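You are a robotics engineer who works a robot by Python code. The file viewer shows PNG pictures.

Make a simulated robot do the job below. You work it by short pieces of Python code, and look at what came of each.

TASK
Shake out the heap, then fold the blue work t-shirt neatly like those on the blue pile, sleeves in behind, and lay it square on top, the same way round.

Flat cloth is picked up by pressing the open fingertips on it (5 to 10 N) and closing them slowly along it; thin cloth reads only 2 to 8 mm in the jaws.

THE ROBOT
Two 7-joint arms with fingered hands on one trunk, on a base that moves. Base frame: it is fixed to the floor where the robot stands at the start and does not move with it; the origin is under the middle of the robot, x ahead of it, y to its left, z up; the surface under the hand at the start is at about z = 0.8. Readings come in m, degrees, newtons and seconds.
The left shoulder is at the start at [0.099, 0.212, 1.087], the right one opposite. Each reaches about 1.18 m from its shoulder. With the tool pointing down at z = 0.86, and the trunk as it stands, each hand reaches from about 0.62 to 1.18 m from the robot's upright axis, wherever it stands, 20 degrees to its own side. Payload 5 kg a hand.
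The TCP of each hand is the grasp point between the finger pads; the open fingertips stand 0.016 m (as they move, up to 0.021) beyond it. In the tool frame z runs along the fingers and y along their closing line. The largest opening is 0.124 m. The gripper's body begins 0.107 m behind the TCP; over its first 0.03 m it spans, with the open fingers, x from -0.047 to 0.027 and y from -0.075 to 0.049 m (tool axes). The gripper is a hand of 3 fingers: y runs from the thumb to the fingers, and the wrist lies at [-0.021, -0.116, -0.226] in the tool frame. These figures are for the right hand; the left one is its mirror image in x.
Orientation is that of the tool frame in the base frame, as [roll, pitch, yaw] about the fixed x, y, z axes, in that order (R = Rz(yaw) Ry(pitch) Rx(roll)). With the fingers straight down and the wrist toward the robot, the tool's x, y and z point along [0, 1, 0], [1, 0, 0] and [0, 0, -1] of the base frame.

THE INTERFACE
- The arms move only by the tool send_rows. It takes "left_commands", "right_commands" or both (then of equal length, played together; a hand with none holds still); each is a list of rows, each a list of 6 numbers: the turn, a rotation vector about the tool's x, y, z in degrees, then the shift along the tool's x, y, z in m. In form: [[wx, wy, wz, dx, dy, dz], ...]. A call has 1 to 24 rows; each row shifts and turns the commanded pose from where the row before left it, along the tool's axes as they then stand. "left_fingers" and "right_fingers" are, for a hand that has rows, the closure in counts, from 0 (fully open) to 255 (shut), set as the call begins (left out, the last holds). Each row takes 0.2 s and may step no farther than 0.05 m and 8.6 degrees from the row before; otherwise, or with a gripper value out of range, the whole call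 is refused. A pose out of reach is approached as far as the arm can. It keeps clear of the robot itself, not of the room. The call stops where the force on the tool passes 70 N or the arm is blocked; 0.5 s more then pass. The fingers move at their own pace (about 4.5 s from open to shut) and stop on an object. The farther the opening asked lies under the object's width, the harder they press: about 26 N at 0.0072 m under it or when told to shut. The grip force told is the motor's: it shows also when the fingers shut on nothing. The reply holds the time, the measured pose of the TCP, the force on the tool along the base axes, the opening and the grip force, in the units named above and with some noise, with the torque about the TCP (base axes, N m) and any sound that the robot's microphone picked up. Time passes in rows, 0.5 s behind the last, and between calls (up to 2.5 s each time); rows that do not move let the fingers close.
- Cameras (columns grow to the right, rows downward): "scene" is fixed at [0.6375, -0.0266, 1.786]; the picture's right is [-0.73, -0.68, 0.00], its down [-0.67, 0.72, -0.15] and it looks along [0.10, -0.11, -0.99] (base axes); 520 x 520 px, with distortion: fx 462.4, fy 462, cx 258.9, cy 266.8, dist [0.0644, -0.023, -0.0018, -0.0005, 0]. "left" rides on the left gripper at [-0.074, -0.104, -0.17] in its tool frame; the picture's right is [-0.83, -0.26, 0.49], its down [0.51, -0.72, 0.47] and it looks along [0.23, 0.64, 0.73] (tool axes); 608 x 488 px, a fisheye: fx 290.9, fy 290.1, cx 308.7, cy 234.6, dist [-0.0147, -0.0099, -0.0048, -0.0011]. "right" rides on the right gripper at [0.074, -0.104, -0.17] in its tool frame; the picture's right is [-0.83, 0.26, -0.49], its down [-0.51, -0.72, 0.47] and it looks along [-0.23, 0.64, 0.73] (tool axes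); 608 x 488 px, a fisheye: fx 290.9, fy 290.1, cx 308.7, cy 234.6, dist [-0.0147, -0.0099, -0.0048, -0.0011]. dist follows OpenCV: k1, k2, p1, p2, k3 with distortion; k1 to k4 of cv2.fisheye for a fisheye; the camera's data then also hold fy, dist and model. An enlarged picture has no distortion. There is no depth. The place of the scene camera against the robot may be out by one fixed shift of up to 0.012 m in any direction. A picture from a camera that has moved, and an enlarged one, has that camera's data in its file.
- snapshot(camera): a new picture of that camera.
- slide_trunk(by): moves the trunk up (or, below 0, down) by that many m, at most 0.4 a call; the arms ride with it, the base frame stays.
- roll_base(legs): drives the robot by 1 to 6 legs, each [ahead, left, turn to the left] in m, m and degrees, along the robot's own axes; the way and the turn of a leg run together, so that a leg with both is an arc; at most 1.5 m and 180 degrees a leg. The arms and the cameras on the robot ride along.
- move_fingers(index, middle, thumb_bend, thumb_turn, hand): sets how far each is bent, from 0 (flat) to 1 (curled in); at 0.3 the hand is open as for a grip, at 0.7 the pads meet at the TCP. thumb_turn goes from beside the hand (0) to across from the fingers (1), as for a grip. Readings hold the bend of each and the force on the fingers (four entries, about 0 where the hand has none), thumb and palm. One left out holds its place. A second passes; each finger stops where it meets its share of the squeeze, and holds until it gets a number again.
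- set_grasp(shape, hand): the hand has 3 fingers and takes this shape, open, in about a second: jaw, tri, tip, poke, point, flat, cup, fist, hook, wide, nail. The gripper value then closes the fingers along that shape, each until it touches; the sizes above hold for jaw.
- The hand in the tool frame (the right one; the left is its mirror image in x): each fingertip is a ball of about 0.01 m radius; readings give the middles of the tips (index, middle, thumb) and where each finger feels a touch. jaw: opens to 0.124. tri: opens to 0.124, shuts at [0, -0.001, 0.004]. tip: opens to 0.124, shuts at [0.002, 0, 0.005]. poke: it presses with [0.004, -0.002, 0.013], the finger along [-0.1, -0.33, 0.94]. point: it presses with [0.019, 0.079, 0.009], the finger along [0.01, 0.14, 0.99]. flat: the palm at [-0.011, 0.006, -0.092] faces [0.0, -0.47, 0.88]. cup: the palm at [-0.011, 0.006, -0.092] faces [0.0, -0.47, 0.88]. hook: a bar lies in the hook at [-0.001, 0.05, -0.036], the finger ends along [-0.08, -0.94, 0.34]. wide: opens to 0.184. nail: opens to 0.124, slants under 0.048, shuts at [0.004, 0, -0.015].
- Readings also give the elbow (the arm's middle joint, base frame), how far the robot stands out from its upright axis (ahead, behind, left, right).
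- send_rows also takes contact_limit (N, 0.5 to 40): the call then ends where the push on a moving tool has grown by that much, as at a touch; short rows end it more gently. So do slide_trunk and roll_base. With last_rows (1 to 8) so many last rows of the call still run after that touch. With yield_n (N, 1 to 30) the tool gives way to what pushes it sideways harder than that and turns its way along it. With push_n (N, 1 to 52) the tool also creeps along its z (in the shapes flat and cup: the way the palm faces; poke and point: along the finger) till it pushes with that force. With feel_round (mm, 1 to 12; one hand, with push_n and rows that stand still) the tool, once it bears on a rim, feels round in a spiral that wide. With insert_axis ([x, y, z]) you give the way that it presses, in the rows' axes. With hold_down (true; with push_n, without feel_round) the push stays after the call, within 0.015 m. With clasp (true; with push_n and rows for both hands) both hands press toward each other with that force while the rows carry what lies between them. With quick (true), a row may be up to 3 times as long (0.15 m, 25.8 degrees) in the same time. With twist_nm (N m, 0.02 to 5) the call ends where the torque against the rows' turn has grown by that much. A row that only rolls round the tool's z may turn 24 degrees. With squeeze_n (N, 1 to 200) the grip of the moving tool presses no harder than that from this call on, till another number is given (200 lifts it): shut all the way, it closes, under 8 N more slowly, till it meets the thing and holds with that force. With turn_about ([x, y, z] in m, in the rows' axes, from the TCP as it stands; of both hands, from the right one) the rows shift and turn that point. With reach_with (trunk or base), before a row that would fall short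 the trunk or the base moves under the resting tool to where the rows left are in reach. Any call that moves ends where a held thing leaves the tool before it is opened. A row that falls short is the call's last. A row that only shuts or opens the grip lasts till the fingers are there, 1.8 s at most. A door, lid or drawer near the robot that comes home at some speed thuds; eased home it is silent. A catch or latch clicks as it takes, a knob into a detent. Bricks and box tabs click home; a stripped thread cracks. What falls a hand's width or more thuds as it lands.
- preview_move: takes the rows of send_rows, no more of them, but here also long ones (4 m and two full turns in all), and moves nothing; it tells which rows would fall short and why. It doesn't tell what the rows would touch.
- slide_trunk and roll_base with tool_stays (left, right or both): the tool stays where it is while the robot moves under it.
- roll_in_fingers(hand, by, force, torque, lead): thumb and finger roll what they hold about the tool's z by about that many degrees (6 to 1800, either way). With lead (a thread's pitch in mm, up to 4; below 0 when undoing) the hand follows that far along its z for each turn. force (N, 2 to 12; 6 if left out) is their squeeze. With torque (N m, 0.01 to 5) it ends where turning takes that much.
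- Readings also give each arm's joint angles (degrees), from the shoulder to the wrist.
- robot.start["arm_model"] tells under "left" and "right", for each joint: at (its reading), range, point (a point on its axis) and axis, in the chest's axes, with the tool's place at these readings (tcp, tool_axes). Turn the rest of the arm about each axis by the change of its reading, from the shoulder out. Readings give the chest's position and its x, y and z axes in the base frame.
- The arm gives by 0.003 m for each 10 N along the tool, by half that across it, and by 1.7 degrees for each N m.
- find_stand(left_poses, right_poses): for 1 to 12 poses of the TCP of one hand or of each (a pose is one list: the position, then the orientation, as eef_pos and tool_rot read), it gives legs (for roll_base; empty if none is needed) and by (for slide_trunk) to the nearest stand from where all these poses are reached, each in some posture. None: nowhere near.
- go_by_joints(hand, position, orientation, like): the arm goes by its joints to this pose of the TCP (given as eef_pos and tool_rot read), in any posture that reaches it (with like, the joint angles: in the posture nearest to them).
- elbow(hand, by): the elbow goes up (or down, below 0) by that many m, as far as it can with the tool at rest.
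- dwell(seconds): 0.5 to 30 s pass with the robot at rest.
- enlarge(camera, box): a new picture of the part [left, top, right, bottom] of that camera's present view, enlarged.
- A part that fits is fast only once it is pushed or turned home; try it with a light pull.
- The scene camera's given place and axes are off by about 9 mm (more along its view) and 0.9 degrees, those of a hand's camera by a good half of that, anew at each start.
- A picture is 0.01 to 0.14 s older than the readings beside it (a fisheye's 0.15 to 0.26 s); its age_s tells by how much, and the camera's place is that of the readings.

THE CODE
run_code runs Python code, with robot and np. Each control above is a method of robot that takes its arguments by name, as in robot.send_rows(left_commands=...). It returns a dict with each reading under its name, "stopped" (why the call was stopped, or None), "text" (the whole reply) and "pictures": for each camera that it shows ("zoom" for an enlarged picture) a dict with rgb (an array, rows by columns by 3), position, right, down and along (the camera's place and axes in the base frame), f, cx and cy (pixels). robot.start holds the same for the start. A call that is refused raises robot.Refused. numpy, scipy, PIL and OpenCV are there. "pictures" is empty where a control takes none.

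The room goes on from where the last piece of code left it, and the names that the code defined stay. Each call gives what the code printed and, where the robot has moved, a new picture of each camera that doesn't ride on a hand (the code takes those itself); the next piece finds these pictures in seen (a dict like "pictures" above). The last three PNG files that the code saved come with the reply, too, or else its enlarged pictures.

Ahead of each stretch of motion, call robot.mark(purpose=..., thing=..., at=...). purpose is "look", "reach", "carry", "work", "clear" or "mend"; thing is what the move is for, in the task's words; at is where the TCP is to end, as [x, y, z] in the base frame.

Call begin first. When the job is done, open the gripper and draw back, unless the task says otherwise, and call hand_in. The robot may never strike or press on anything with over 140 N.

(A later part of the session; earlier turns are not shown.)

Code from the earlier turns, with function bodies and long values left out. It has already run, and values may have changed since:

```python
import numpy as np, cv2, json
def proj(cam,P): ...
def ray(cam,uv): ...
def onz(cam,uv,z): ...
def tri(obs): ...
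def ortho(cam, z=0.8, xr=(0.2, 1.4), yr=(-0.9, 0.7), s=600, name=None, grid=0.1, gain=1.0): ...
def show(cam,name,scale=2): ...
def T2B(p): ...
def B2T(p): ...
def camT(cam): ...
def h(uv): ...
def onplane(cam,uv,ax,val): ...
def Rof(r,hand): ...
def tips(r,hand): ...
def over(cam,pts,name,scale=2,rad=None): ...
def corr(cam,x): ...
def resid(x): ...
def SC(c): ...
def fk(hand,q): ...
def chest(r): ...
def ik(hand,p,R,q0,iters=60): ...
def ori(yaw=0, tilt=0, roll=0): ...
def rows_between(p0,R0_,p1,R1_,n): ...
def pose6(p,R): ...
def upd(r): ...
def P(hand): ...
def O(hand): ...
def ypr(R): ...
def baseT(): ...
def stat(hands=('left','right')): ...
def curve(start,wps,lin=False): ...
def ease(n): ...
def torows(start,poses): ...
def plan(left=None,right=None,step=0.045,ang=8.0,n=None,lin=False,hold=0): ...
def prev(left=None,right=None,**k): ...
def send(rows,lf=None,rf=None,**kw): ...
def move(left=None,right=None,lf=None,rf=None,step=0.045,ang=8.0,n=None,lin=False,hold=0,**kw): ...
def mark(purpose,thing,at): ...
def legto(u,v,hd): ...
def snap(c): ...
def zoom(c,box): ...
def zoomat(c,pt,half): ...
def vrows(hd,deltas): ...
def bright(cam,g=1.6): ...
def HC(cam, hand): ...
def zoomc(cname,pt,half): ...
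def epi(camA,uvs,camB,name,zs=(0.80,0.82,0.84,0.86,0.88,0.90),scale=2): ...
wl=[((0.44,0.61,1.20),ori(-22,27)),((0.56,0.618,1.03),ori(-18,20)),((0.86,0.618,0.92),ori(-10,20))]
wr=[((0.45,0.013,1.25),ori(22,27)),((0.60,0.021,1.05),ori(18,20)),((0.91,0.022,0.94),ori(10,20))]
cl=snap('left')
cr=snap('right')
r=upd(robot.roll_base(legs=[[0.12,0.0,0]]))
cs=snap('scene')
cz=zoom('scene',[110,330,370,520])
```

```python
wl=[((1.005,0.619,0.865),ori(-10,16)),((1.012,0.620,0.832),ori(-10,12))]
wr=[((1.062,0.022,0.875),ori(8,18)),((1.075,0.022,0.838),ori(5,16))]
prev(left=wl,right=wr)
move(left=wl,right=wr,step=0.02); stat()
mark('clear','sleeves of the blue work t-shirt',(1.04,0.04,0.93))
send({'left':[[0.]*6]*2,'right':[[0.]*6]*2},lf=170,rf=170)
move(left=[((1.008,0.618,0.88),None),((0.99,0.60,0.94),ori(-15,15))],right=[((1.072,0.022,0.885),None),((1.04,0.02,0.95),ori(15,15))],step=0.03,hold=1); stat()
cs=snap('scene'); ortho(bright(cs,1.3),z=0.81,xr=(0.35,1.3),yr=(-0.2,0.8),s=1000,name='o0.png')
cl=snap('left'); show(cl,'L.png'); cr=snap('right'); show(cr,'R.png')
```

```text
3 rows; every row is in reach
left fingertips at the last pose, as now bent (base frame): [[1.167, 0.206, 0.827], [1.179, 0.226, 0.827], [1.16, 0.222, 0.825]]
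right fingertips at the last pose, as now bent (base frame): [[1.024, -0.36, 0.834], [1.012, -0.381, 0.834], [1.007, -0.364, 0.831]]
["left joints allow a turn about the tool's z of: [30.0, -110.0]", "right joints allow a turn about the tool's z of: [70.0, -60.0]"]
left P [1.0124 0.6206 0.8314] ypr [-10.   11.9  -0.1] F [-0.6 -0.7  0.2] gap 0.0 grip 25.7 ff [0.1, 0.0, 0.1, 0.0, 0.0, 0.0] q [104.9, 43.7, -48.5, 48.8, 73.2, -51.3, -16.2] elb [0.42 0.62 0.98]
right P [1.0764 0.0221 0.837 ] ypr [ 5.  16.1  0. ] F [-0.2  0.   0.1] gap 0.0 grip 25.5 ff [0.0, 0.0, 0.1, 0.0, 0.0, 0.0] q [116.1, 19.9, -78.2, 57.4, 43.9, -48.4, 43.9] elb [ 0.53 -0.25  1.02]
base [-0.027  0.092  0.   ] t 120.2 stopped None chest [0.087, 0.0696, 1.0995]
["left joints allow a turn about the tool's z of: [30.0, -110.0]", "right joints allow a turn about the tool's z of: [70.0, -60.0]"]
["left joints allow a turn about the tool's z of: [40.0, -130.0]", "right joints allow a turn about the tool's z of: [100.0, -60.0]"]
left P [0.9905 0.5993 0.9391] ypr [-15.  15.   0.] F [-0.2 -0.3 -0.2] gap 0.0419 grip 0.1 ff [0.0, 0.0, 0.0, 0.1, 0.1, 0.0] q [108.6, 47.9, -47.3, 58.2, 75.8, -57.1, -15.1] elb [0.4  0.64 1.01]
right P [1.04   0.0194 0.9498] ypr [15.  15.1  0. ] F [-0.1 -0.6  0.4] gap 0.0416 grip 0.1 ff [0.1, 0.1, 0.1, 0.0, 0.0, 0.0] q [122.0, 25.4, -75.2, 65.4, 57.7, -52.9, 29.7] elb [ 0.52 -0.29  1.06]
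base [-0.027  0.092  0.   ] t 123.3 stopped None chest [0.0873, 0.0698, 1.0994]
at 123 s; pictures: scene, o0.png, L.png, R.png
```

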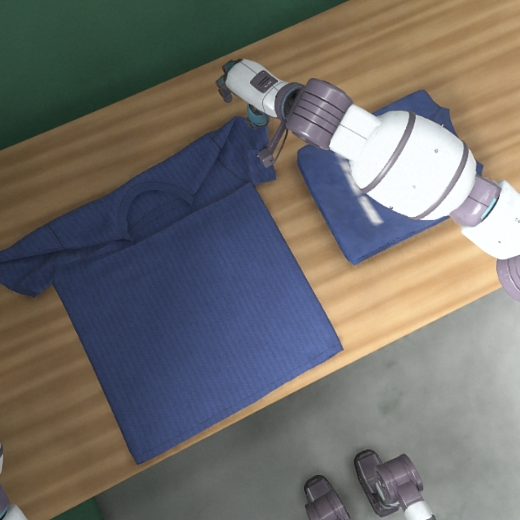

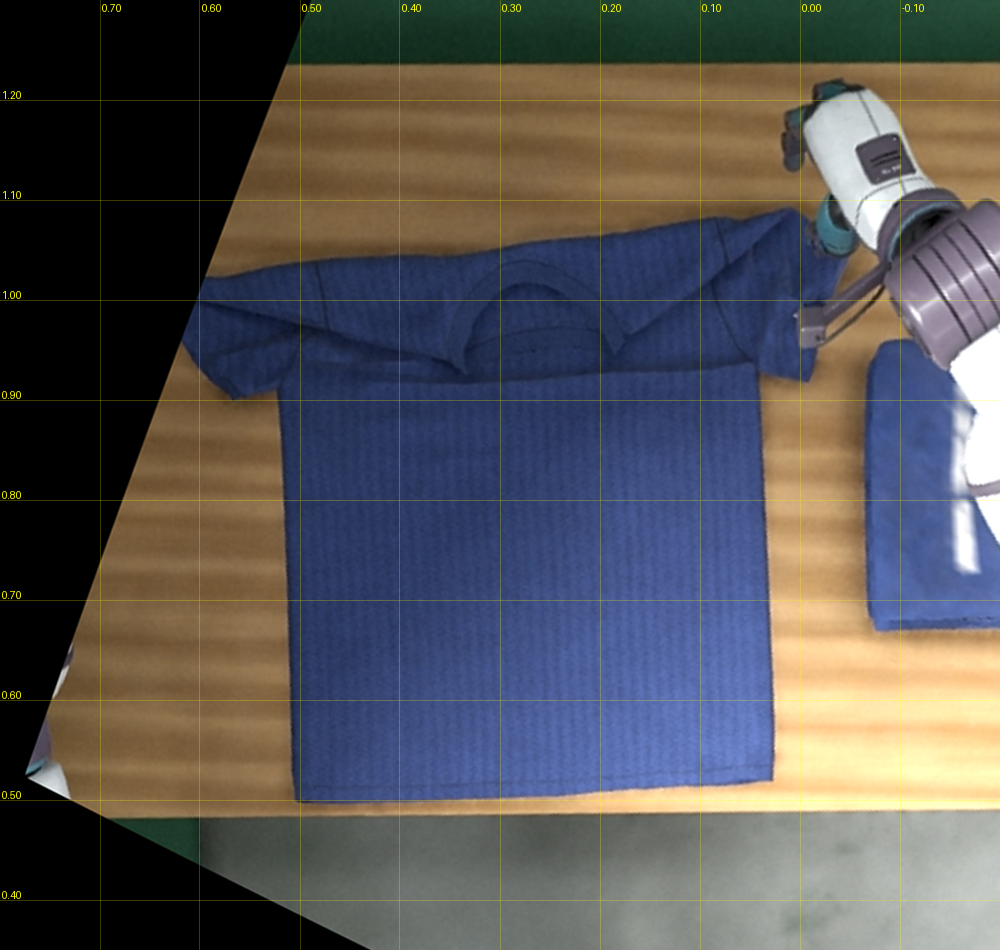

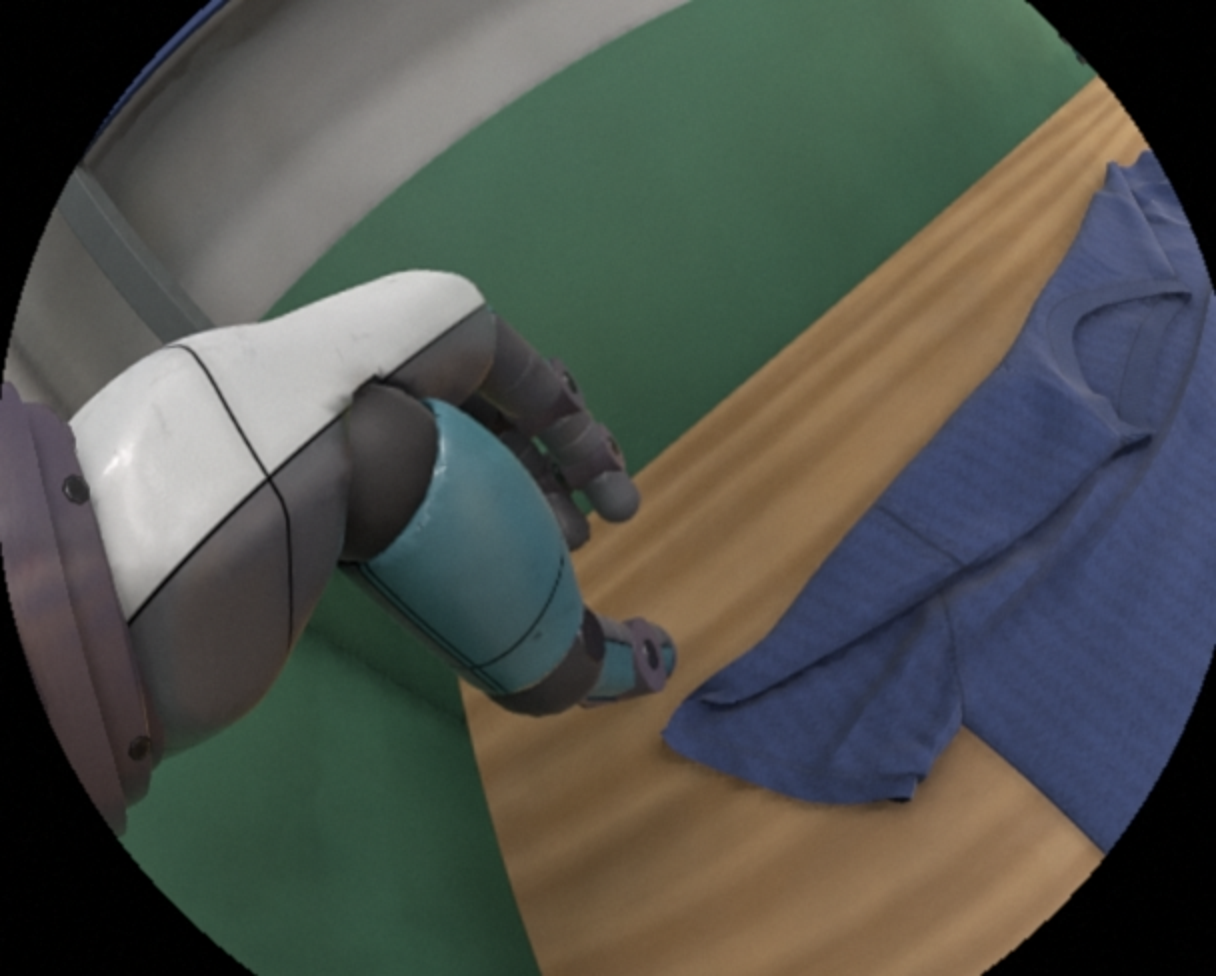

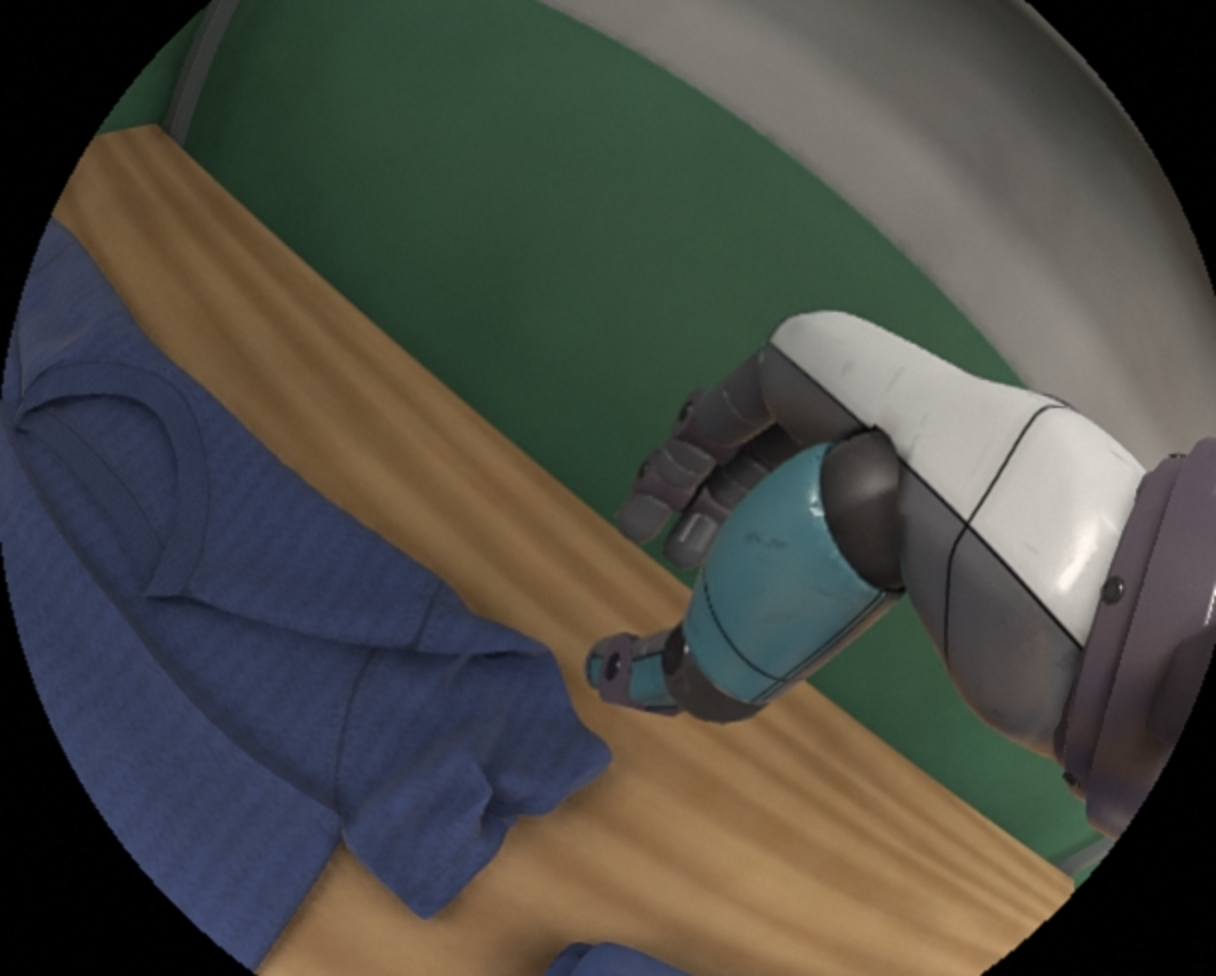

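```python
a=zoom('scene',[20,110,280,310]); ortho(bright(a,1.5),z=0.82,xr=(0.86,1.14),yr=(-0.08,0.62),s=1700,grid=0.05,name='o0.png')
b=zoomc('left',(0.96,0.42,0.82),75); show(bright(b),'z2.png')
c=zoomc('right',(0.99,0.12,0.82),85); show(bright(c),'z3.png')
```

```text
at 123 s; pictures: o0.png, z2.png, z3.png
```

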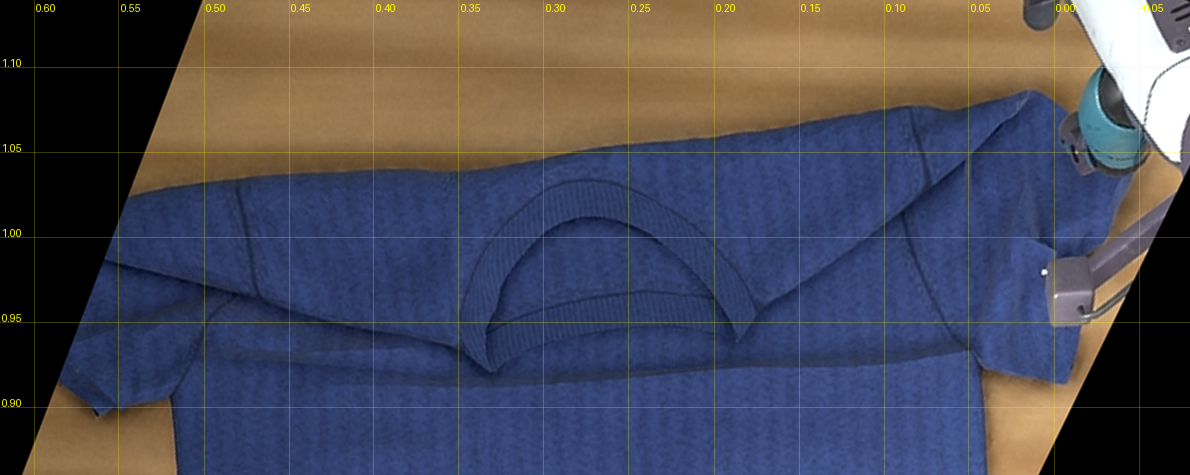

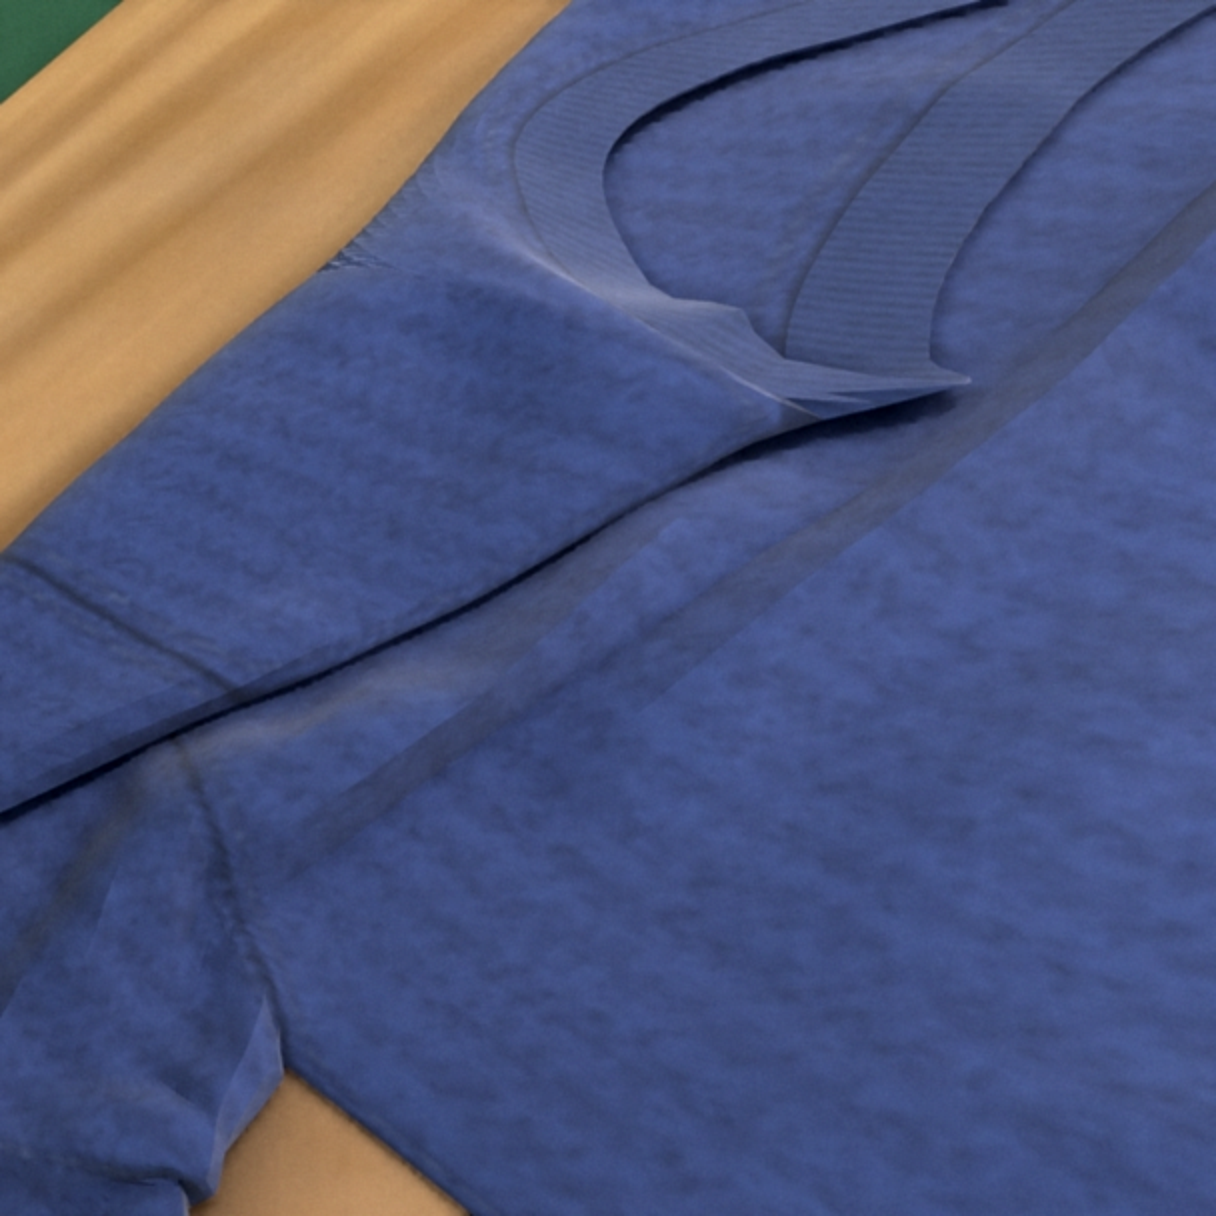

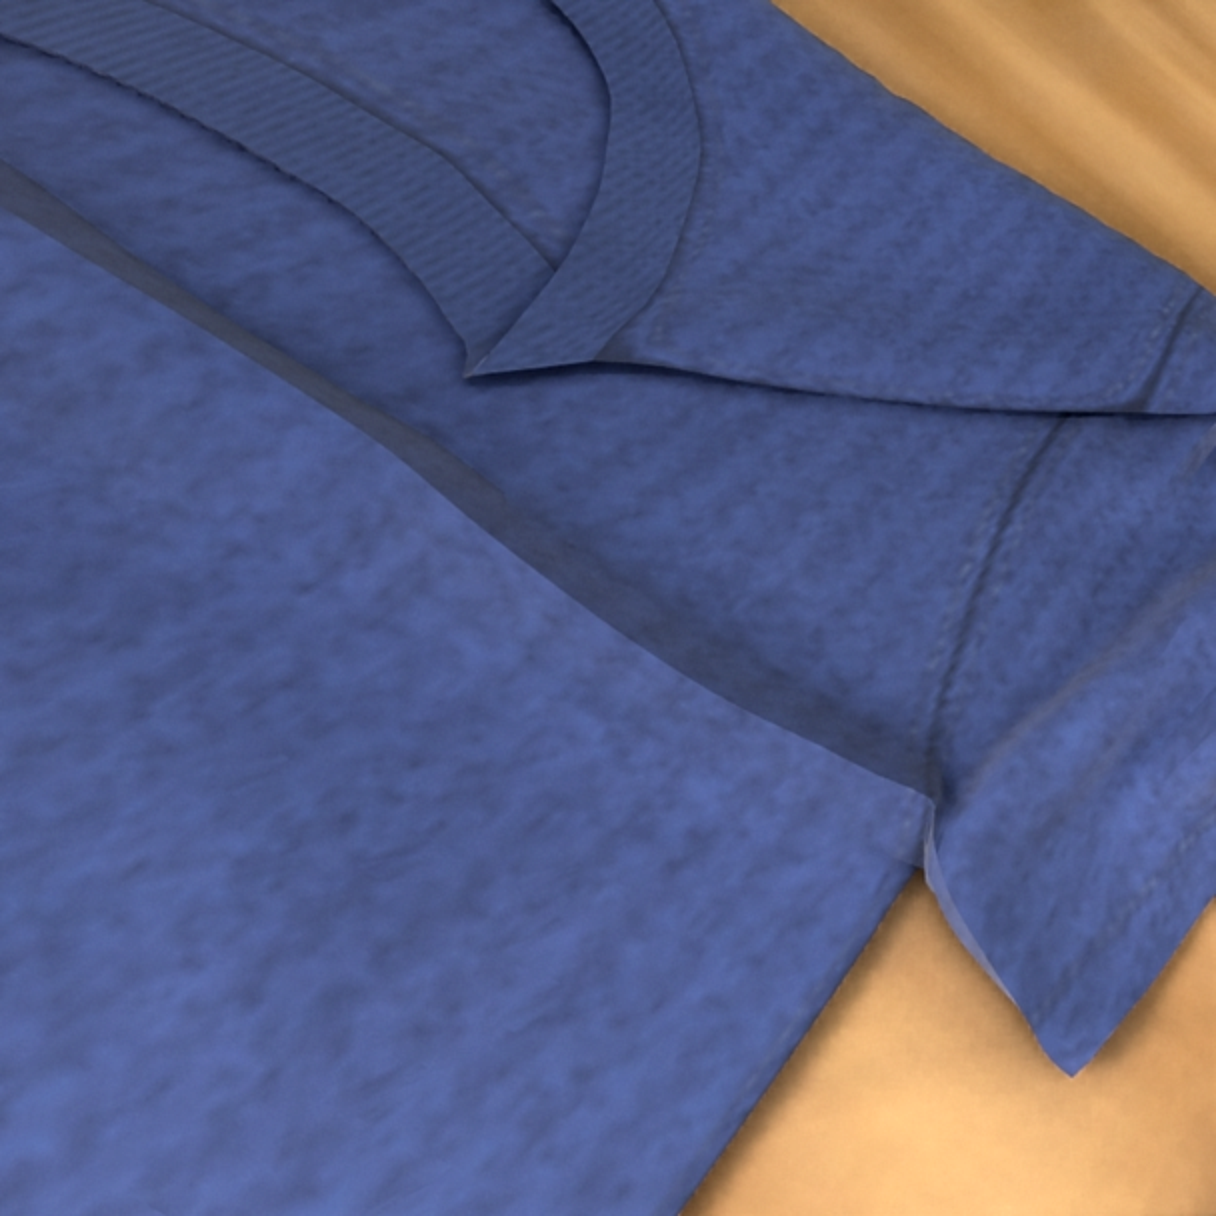

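```python
def opx(cam,px,z,xr,yr,s): return proj(cam,np.array([xr[1]-px[1]/s,yr[1]-px[0]/s,z]))
f=lambda px: opx(a,px,0.82,(0.86,1.14),(-0.08,0.62),1700)
print('L neck',tri([(a,f((493,372))),(b,h((970,380)))]))
print('L neck base',tri([(a,f((461,346))),(b,h((818,418)))]))
print('L tip',tri([(a,f((259,298))),(b,h((238,690)))]))
print('L seam under',tri([(a,f((238,296))),(b,h((178,738)))]))
print('L armpit',tri([(a,f((171,397))),(b,h((287,1068)))]))
print('R neck',tri([(a,f((739,342))),(c,h((468,377)))]))
print('R neck base',tri([(a,f((759,312))),(c,h((597,360)))]))
print('R tip',tri([(a,f((926,189))),(c,h((1143,408)))]))
print('R seam under',tri([(a,f((902,211))),(c,h((1062,416)))]))
print('R armpit',tri([(a,f((982,367))),(c,h((922,868)))]))
print('R cuff',tri([(a,f((1068,383))),(c,h((1072,1077)))]))
```

```text
L neck (array([0.92188713, 0.33086885, 0.813348  ]), array([0.0013, 0.0013]))
L neck base (array([0.93513775, 0.3494968 , 0.81399596]), array([0.0031, 0.0031]))
L tip (array([0.96523255, 0.46884601, 0.81421159]), array([0.0015, 0.0015]))
L seam under (array([0.9700171 , 0.48404599, 0.80483049]), array([0.0013, 0.0013]))
L armpit (array([0.90962519, 0.5251023 , 0.8027976 ]), array([0.002, 0.002]))
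R neck (array([0.94175523, 0.18580395, 0.82039456]), array([0.003, 0.003]))
R neck base (array([0.95808935, 0.17379651, 0.82257306]), array([0.0024, 0.0024]))
R tip (array([1.02494299, 0.07516615, 0.83472376]), array([0.0029, 0.0029]))
R seam under (array([1.01426644, 0.08957623, 0.82676734]), array([0.0013, 0.0013]))
R armpit (array([0.93333488, 0.04040458, 0.79583623]), array([0.0023, 0.0023]))
R cuff (array([ 0.92720472, -0.01568219,  0.77925102]), array([0.0009, 0.0009]))
at 123 s; pictures: none, as the robot has not moved
```

```python
RL=ori(-14,10); RR=ori(30,10)
gl=np.array([0.958,0.403,0.85]); gr=np.array([0.994,0.134,0.85])
wl=[((0.965,0.45,0.91),ori(-14,12)),(gl,RL)]; wr=[((1.0,0.11,0.91),ori(26,12)),(gr,RR)]
prev(left=wl,right=wr)
mark('reach','shoulders of the blue work t-shirt',(0.994,0.134,0.82))
move(left=wl,right=wr,lf=180,rf=180,step=0.03,hold=1); stat()
cl=zoomc('left',P('left')-[0,0,0.02],100); over(bright(cl,1.4),[(0.95,0.405,0.813),(0.9652,0.4688,0.814),(0.935,0.3495,0.814)],'L.png',1)
cr=zoomc('right',P('right')-[0,0,0.02],100); over(bright(cr,1.4),[(0.986,0.13,0.818),(0.958,0.1738,0.82),(1.027,0.075,0.82)],'R.png',1)
```

```text
8 rows; every row is in reach
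left fingertips at the last pose, as now bent (base frame): [[1.058, 0.008, 0.851], [1.073, 0.028, 0.851], [1.013, 0.051, 0.841]]
right fingertips at the last pose, as now bent (base frame): [[1.004, -0.218, 0.851], [1.008, -0.241, 0.851], [0.945, -0.235, 0.841]]
["left joints allow a turn about the tool's z of: [90.0, -150.0]", "right joints allow a turn about the tool's z of: [110.0, -60.0]"]
left P [0.9576 0.4033 0.85  ] ypr [-14.2  10.    0.1] F [-0.1  0.1  0.4] gap 0.0363 grip 0.1 ff [0.0, 0.0, 0.0, 0.0, 0.0, 0.1] q [102.3, 44.6, -54.8, 78.6, 58.8, -57.6, 14.1] elb [0.41 0.62 0.96]
right P [0.9929 0.1348 0.8511] ypr [30.1  9.9  0.2] F [-0.1  0.1 -0.1] gap 0.035 grip 0.0 ff [0.1, 0.0, 0.0, 0.0, 0.0, 0.1] q [117.0, 19.3, -77.2, 64.8, 65.1, -49.7, 18.1] elb [ 0.53 -0.24  1.02]
base [-0.027  0.092  0.   ] t 126.1 stopped None chest [0.0869, 0.0699, 1.099]
at 126 s; pictures: scene, L.png, R.png
```

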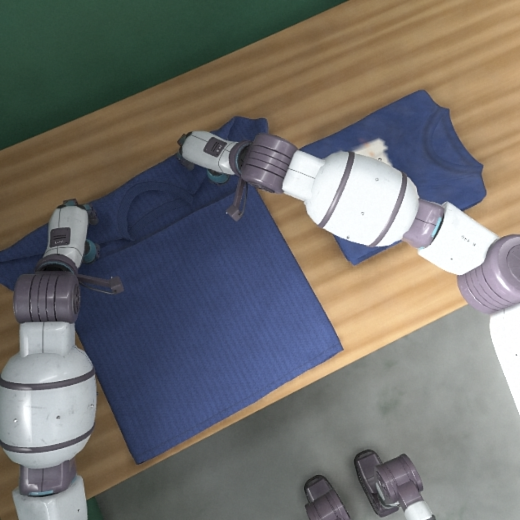

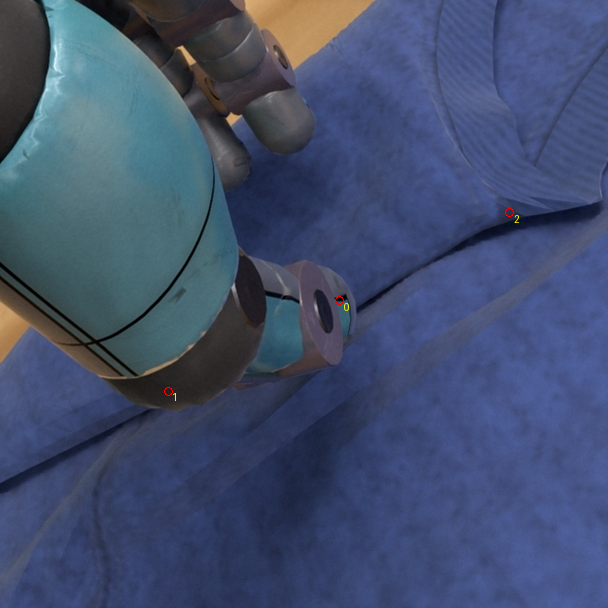

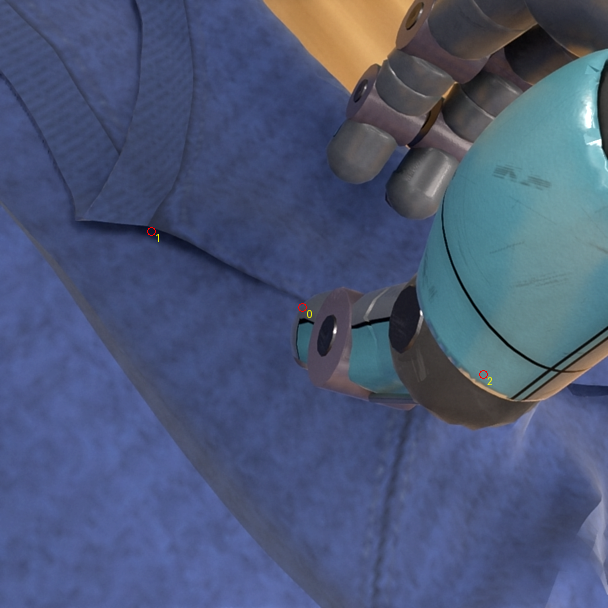

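```python
RL=ori(-14,2); RR=ori(30,2)
move(left=[((0.958,0.403,0.824),RL)],right=[((0.994,0.134,0.826),RR)],step=0.012)
send({'left':[[0.]*6]*4,'right':[[0.]*6]*4},push_n=3); stat()
send({'left':[[0.]*6]*7,'right':[[0.]*6]*7},lf=255,rf=255); stat()
cl=zoomc('left',P('left'),80); show(bright(cl,1.4),'L.png',1); cr=zoomc('right',P('right'),80); show(bright(cr,1.4),'R.png',1)
```

```text
["left joints allow a turn about the tool's z of: [70.0, -130.0]", "right joints allow a turn about the tool's z of: [90.0, -40.0]"]
["left joints allow a turn about the tool's z of: [70.0, -130.0]", "right joints allow a turn about the tool's z of: [90.0, -40.0]"]
left P [0.9586 0.4025 0.8199] ypr [-13.8   2.2   0.1] F [0.  0.  0.1] gap 0.0363 grip 0.0 ff [0.0, 0.1, 0.0, 0.0, 0.0, 0.1] q [104.0, 41.2, -56.4, 72.4, 60.8, -63.4, 11.4] elb [0.43 0.6  0.96]
right P [0.994  0.1342 0.8262] ypr [29.8  2.4  0. ] F [0.  0.2 3.6] gap 0.0347 grip 0.1 ff [0.1, 0.0, 0.0, 0.0, 0.0, 0.0] q [117.5, 15.1, -77.6, 57.1, 69.3, -55.3, 13.1] elb [ 0.54 -0.21  1.02]
base [-0.027  0.092  0.   ] t 128.4 stopped None chest [0.0868, 0.0697, 1.099]
["left joints allow a turn about the tool's z of: [70.0, -130.0]", "right joints allow a turn about the tool's z of: [90.0, -40.0]"]
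left P [0.9583 0.4027 0.8209] ypr [-13.8   2.2   0.1] F [-0.7 -0.6  0.8] gap 0.0 grip 25.8 ff [0.0, 0.0, 0.1, 0.0, 0.0, 0.0] q [104.0, 41.2, -56.4, 72.5, 60.8, -63.4, 11.4] elb [0.43 0.6  0.96]
right P [0.9936 0.135  0.8267] ypr [29.9  2.3  0.1] F [-0.1  1.4  3.3] gap 0.0 grip 26.1 ff [0.0, 0.1, 0.0, 0.1, 0.1, 0.0] q [117.5, 15.1, -77.6, 57.1, 69.3, -55.4, 13.1] elb [ 0.54 -0.21  1.02]
base [-0.027  0.092  0.   ] t 132.0 stopped None chest [0.0865, 0.0699, 1.099]
at 132 s; pictures: scene, L.png, R.png
```

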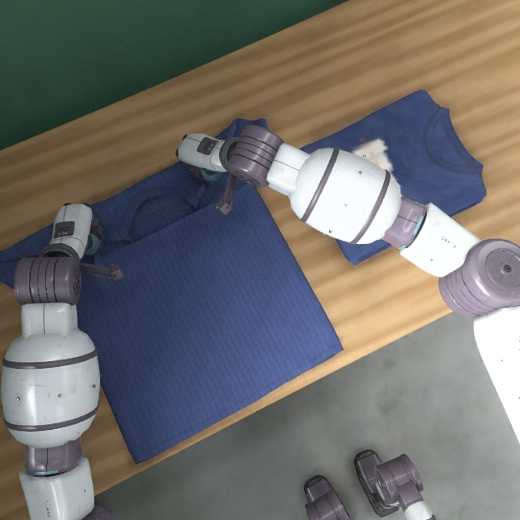

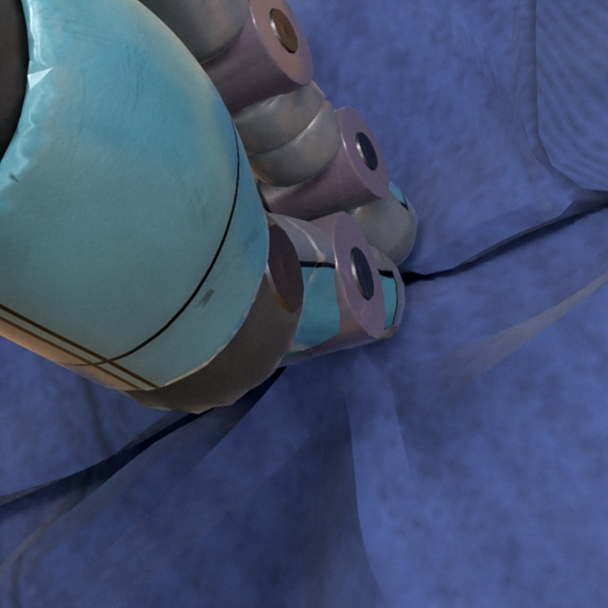

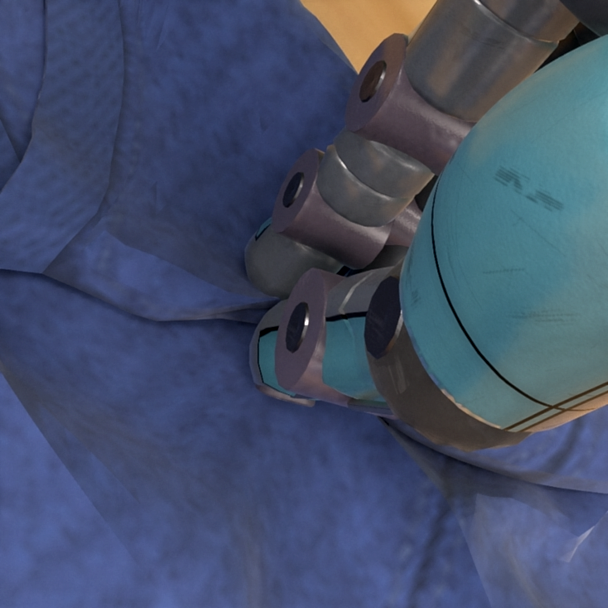

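```python
mark('work','shoulders of the blue work t-shirt (turn out flat)',(1.18,0.15,0.83))
move(left=[((0.965,0.404,0.85),ori(-12,4)),((0.995,0.408,0.878),ori(-8,6))],right=[((1.0,0.135,0.853),ori(28,4)),((1.025,0.138,0.878),ori(22,6))],step=0.015,hold=1); stat()
cl=snap('left'); show(bright(cl,1.3),'L.png'); cr=snap('right'); show(bright(cr,1.3),'R.png')
```

```text
["left joints allow a turn about the tool's z of: [60.0, -120.0]", "right joints allow a turn about the tool's z of: [80.0, -40.0]"]
left P [0.9954 0.408  0.8772] ypr [-8.1  5.9  0.3] F [-0.3 -0.1  0.1] gap 0.0 grip 25.9 ff [0.0, 0.0, 0.1, 0.1, 0.0, 0.0] q [107.9, 38.5, -55.0, 68.5, 56.4, -64.1, 15.5] elb [0.45 0.58 0.98]
right P [1.026  0.1372 0.8765] ypr [22.2  5.6 -0.2] F [-0.6  0.3 -0.1] gap 0.0 grip 26.3 ff [0.0, 0.1, 0.0, 0.1, 0.0, 0.0] q [120.5, 12.6, -76.7, 53.5, 64.1, -55.8, 20.9] elb [ 0.54 -0.19  1.05]
base [-0.027  0.092  0.   ] t 133.9 stopped None chest [0.087, 0.0697, 1.099]
at 134 s; pictures: scene, L.png, R.png
```

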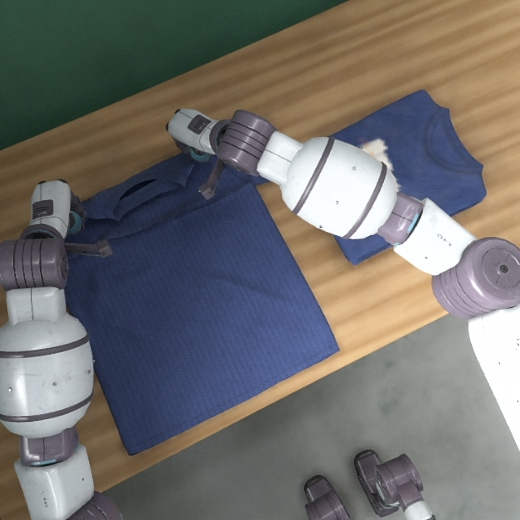

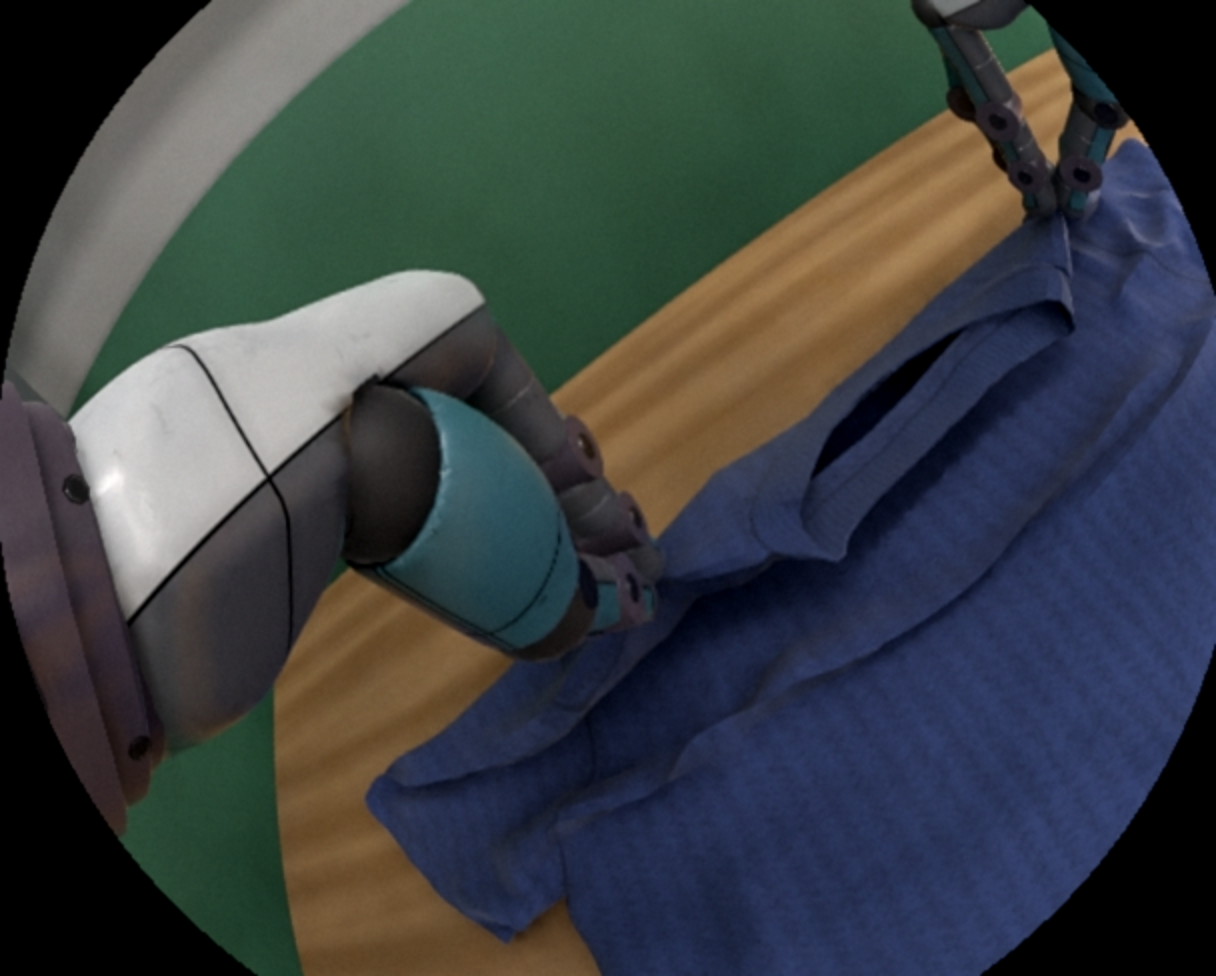

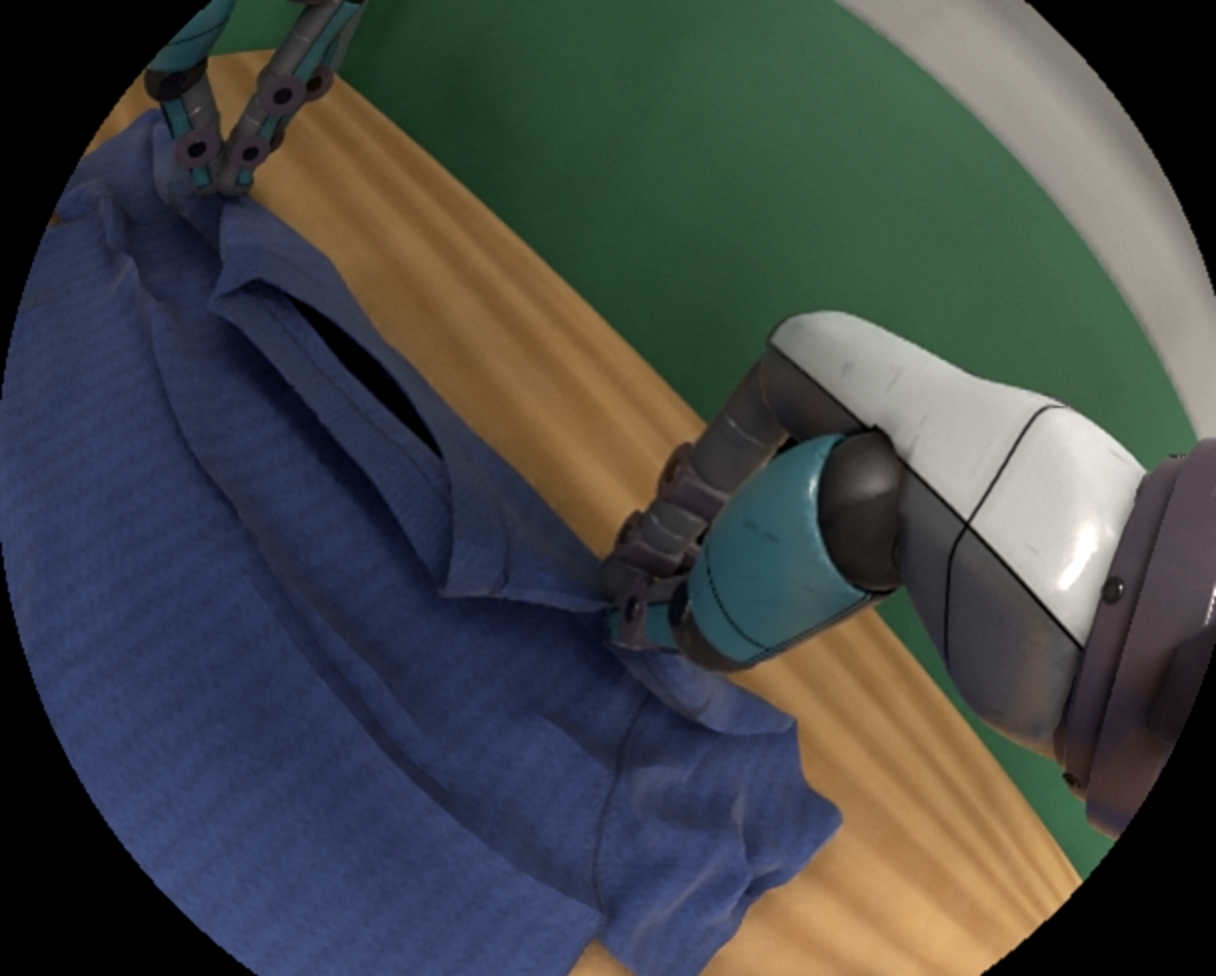

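```python
r=upd(robot.roll_base(legs=[[0.13,0.0,0]])); stat()
move(left=[((1.155,0.424,0.875),ori(4,10))],right=[((1.165,0.15,0.875),ori(5,10))],step=0.012,hold=1); stat()
cs=snap('scene'); ortho(bright(cs,1.3),z=0.805,xr=(0.35,1.3),yr=(-0.2,0.8),s=1000,name='o0.png')
cl=snap('left'); show(bright(cl,1.3),'L.png'); cr=snap('right'); show(bright(cr,1.3),'R.png')
```

```text
left P [1.1249 0.4077 0.8774] ypr [-8.1  5.8 -0.2] F [-0.4 -0.4  0.3] gap 0.0 grip 25.9 ff [0.0, 0.0, 0.1, 0.0, 0.0, 0.0] q [107.9, 38.5, -54.9, 68.3, 56.8, -64.2, 15.4] elb [0.58 0.58 0.98]
right P [1.1556 0.1368 0.8771] ypr [22.3  5.7 -0.2] F [-0.3 -0.1  0. ] gap 0.0 grip 25.8 ff [0.0, 0.0, 0.0, 0.0, 0.0, 0.0] q [120.4, 12.6, -76.8, 53.5, 64.1, -55.8, 20.9] elb [ 0.67 -0.19  1.05]
base [ 0.103  0.101 -0.1  ] t 136.4 stopped None chest [0.2079, 0.0231, 1.0991]
["left joints allow a turn about the tool's z of: [70.0, -100.0]", "right joints allow a turn about the tool's z of: [60.0, -60.0]"]
left P [1.1557 0.424  0.8749] ypr [ 4.2  9.9 -0.2] F [-0.6 -1.   0. ] gap 0.0 grip 25.9 ff [0.1, 0.0, 0.0, 0.0, 0.0, 0.1] q [107.7, 36.6, -55.4, 66.6, 45.0, -62.5, 29.3] elb [0.59 0.57 0.98]
right P [1.1651 0.15   0.8743] ypr [ 5.1  9.9 -0.3] F [-0.7  0.6 -0.1] gap 0.0 grip 25.5 ff [0.0, 0.0, 0.0, 0.1, 0.0, 0.1] q [120.7, 10.6, -80.1, 56.5, 47.6, -59.7, 47.7] elb [ 0.68 -0.17  1.05]
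base [ 0.103  0.101 -0.1  ] t 138.3 stopped None chest [0.2084, 0.023, 1.0991]
at 139 s; pictures: scene, o0.png, L.png, R.png
```

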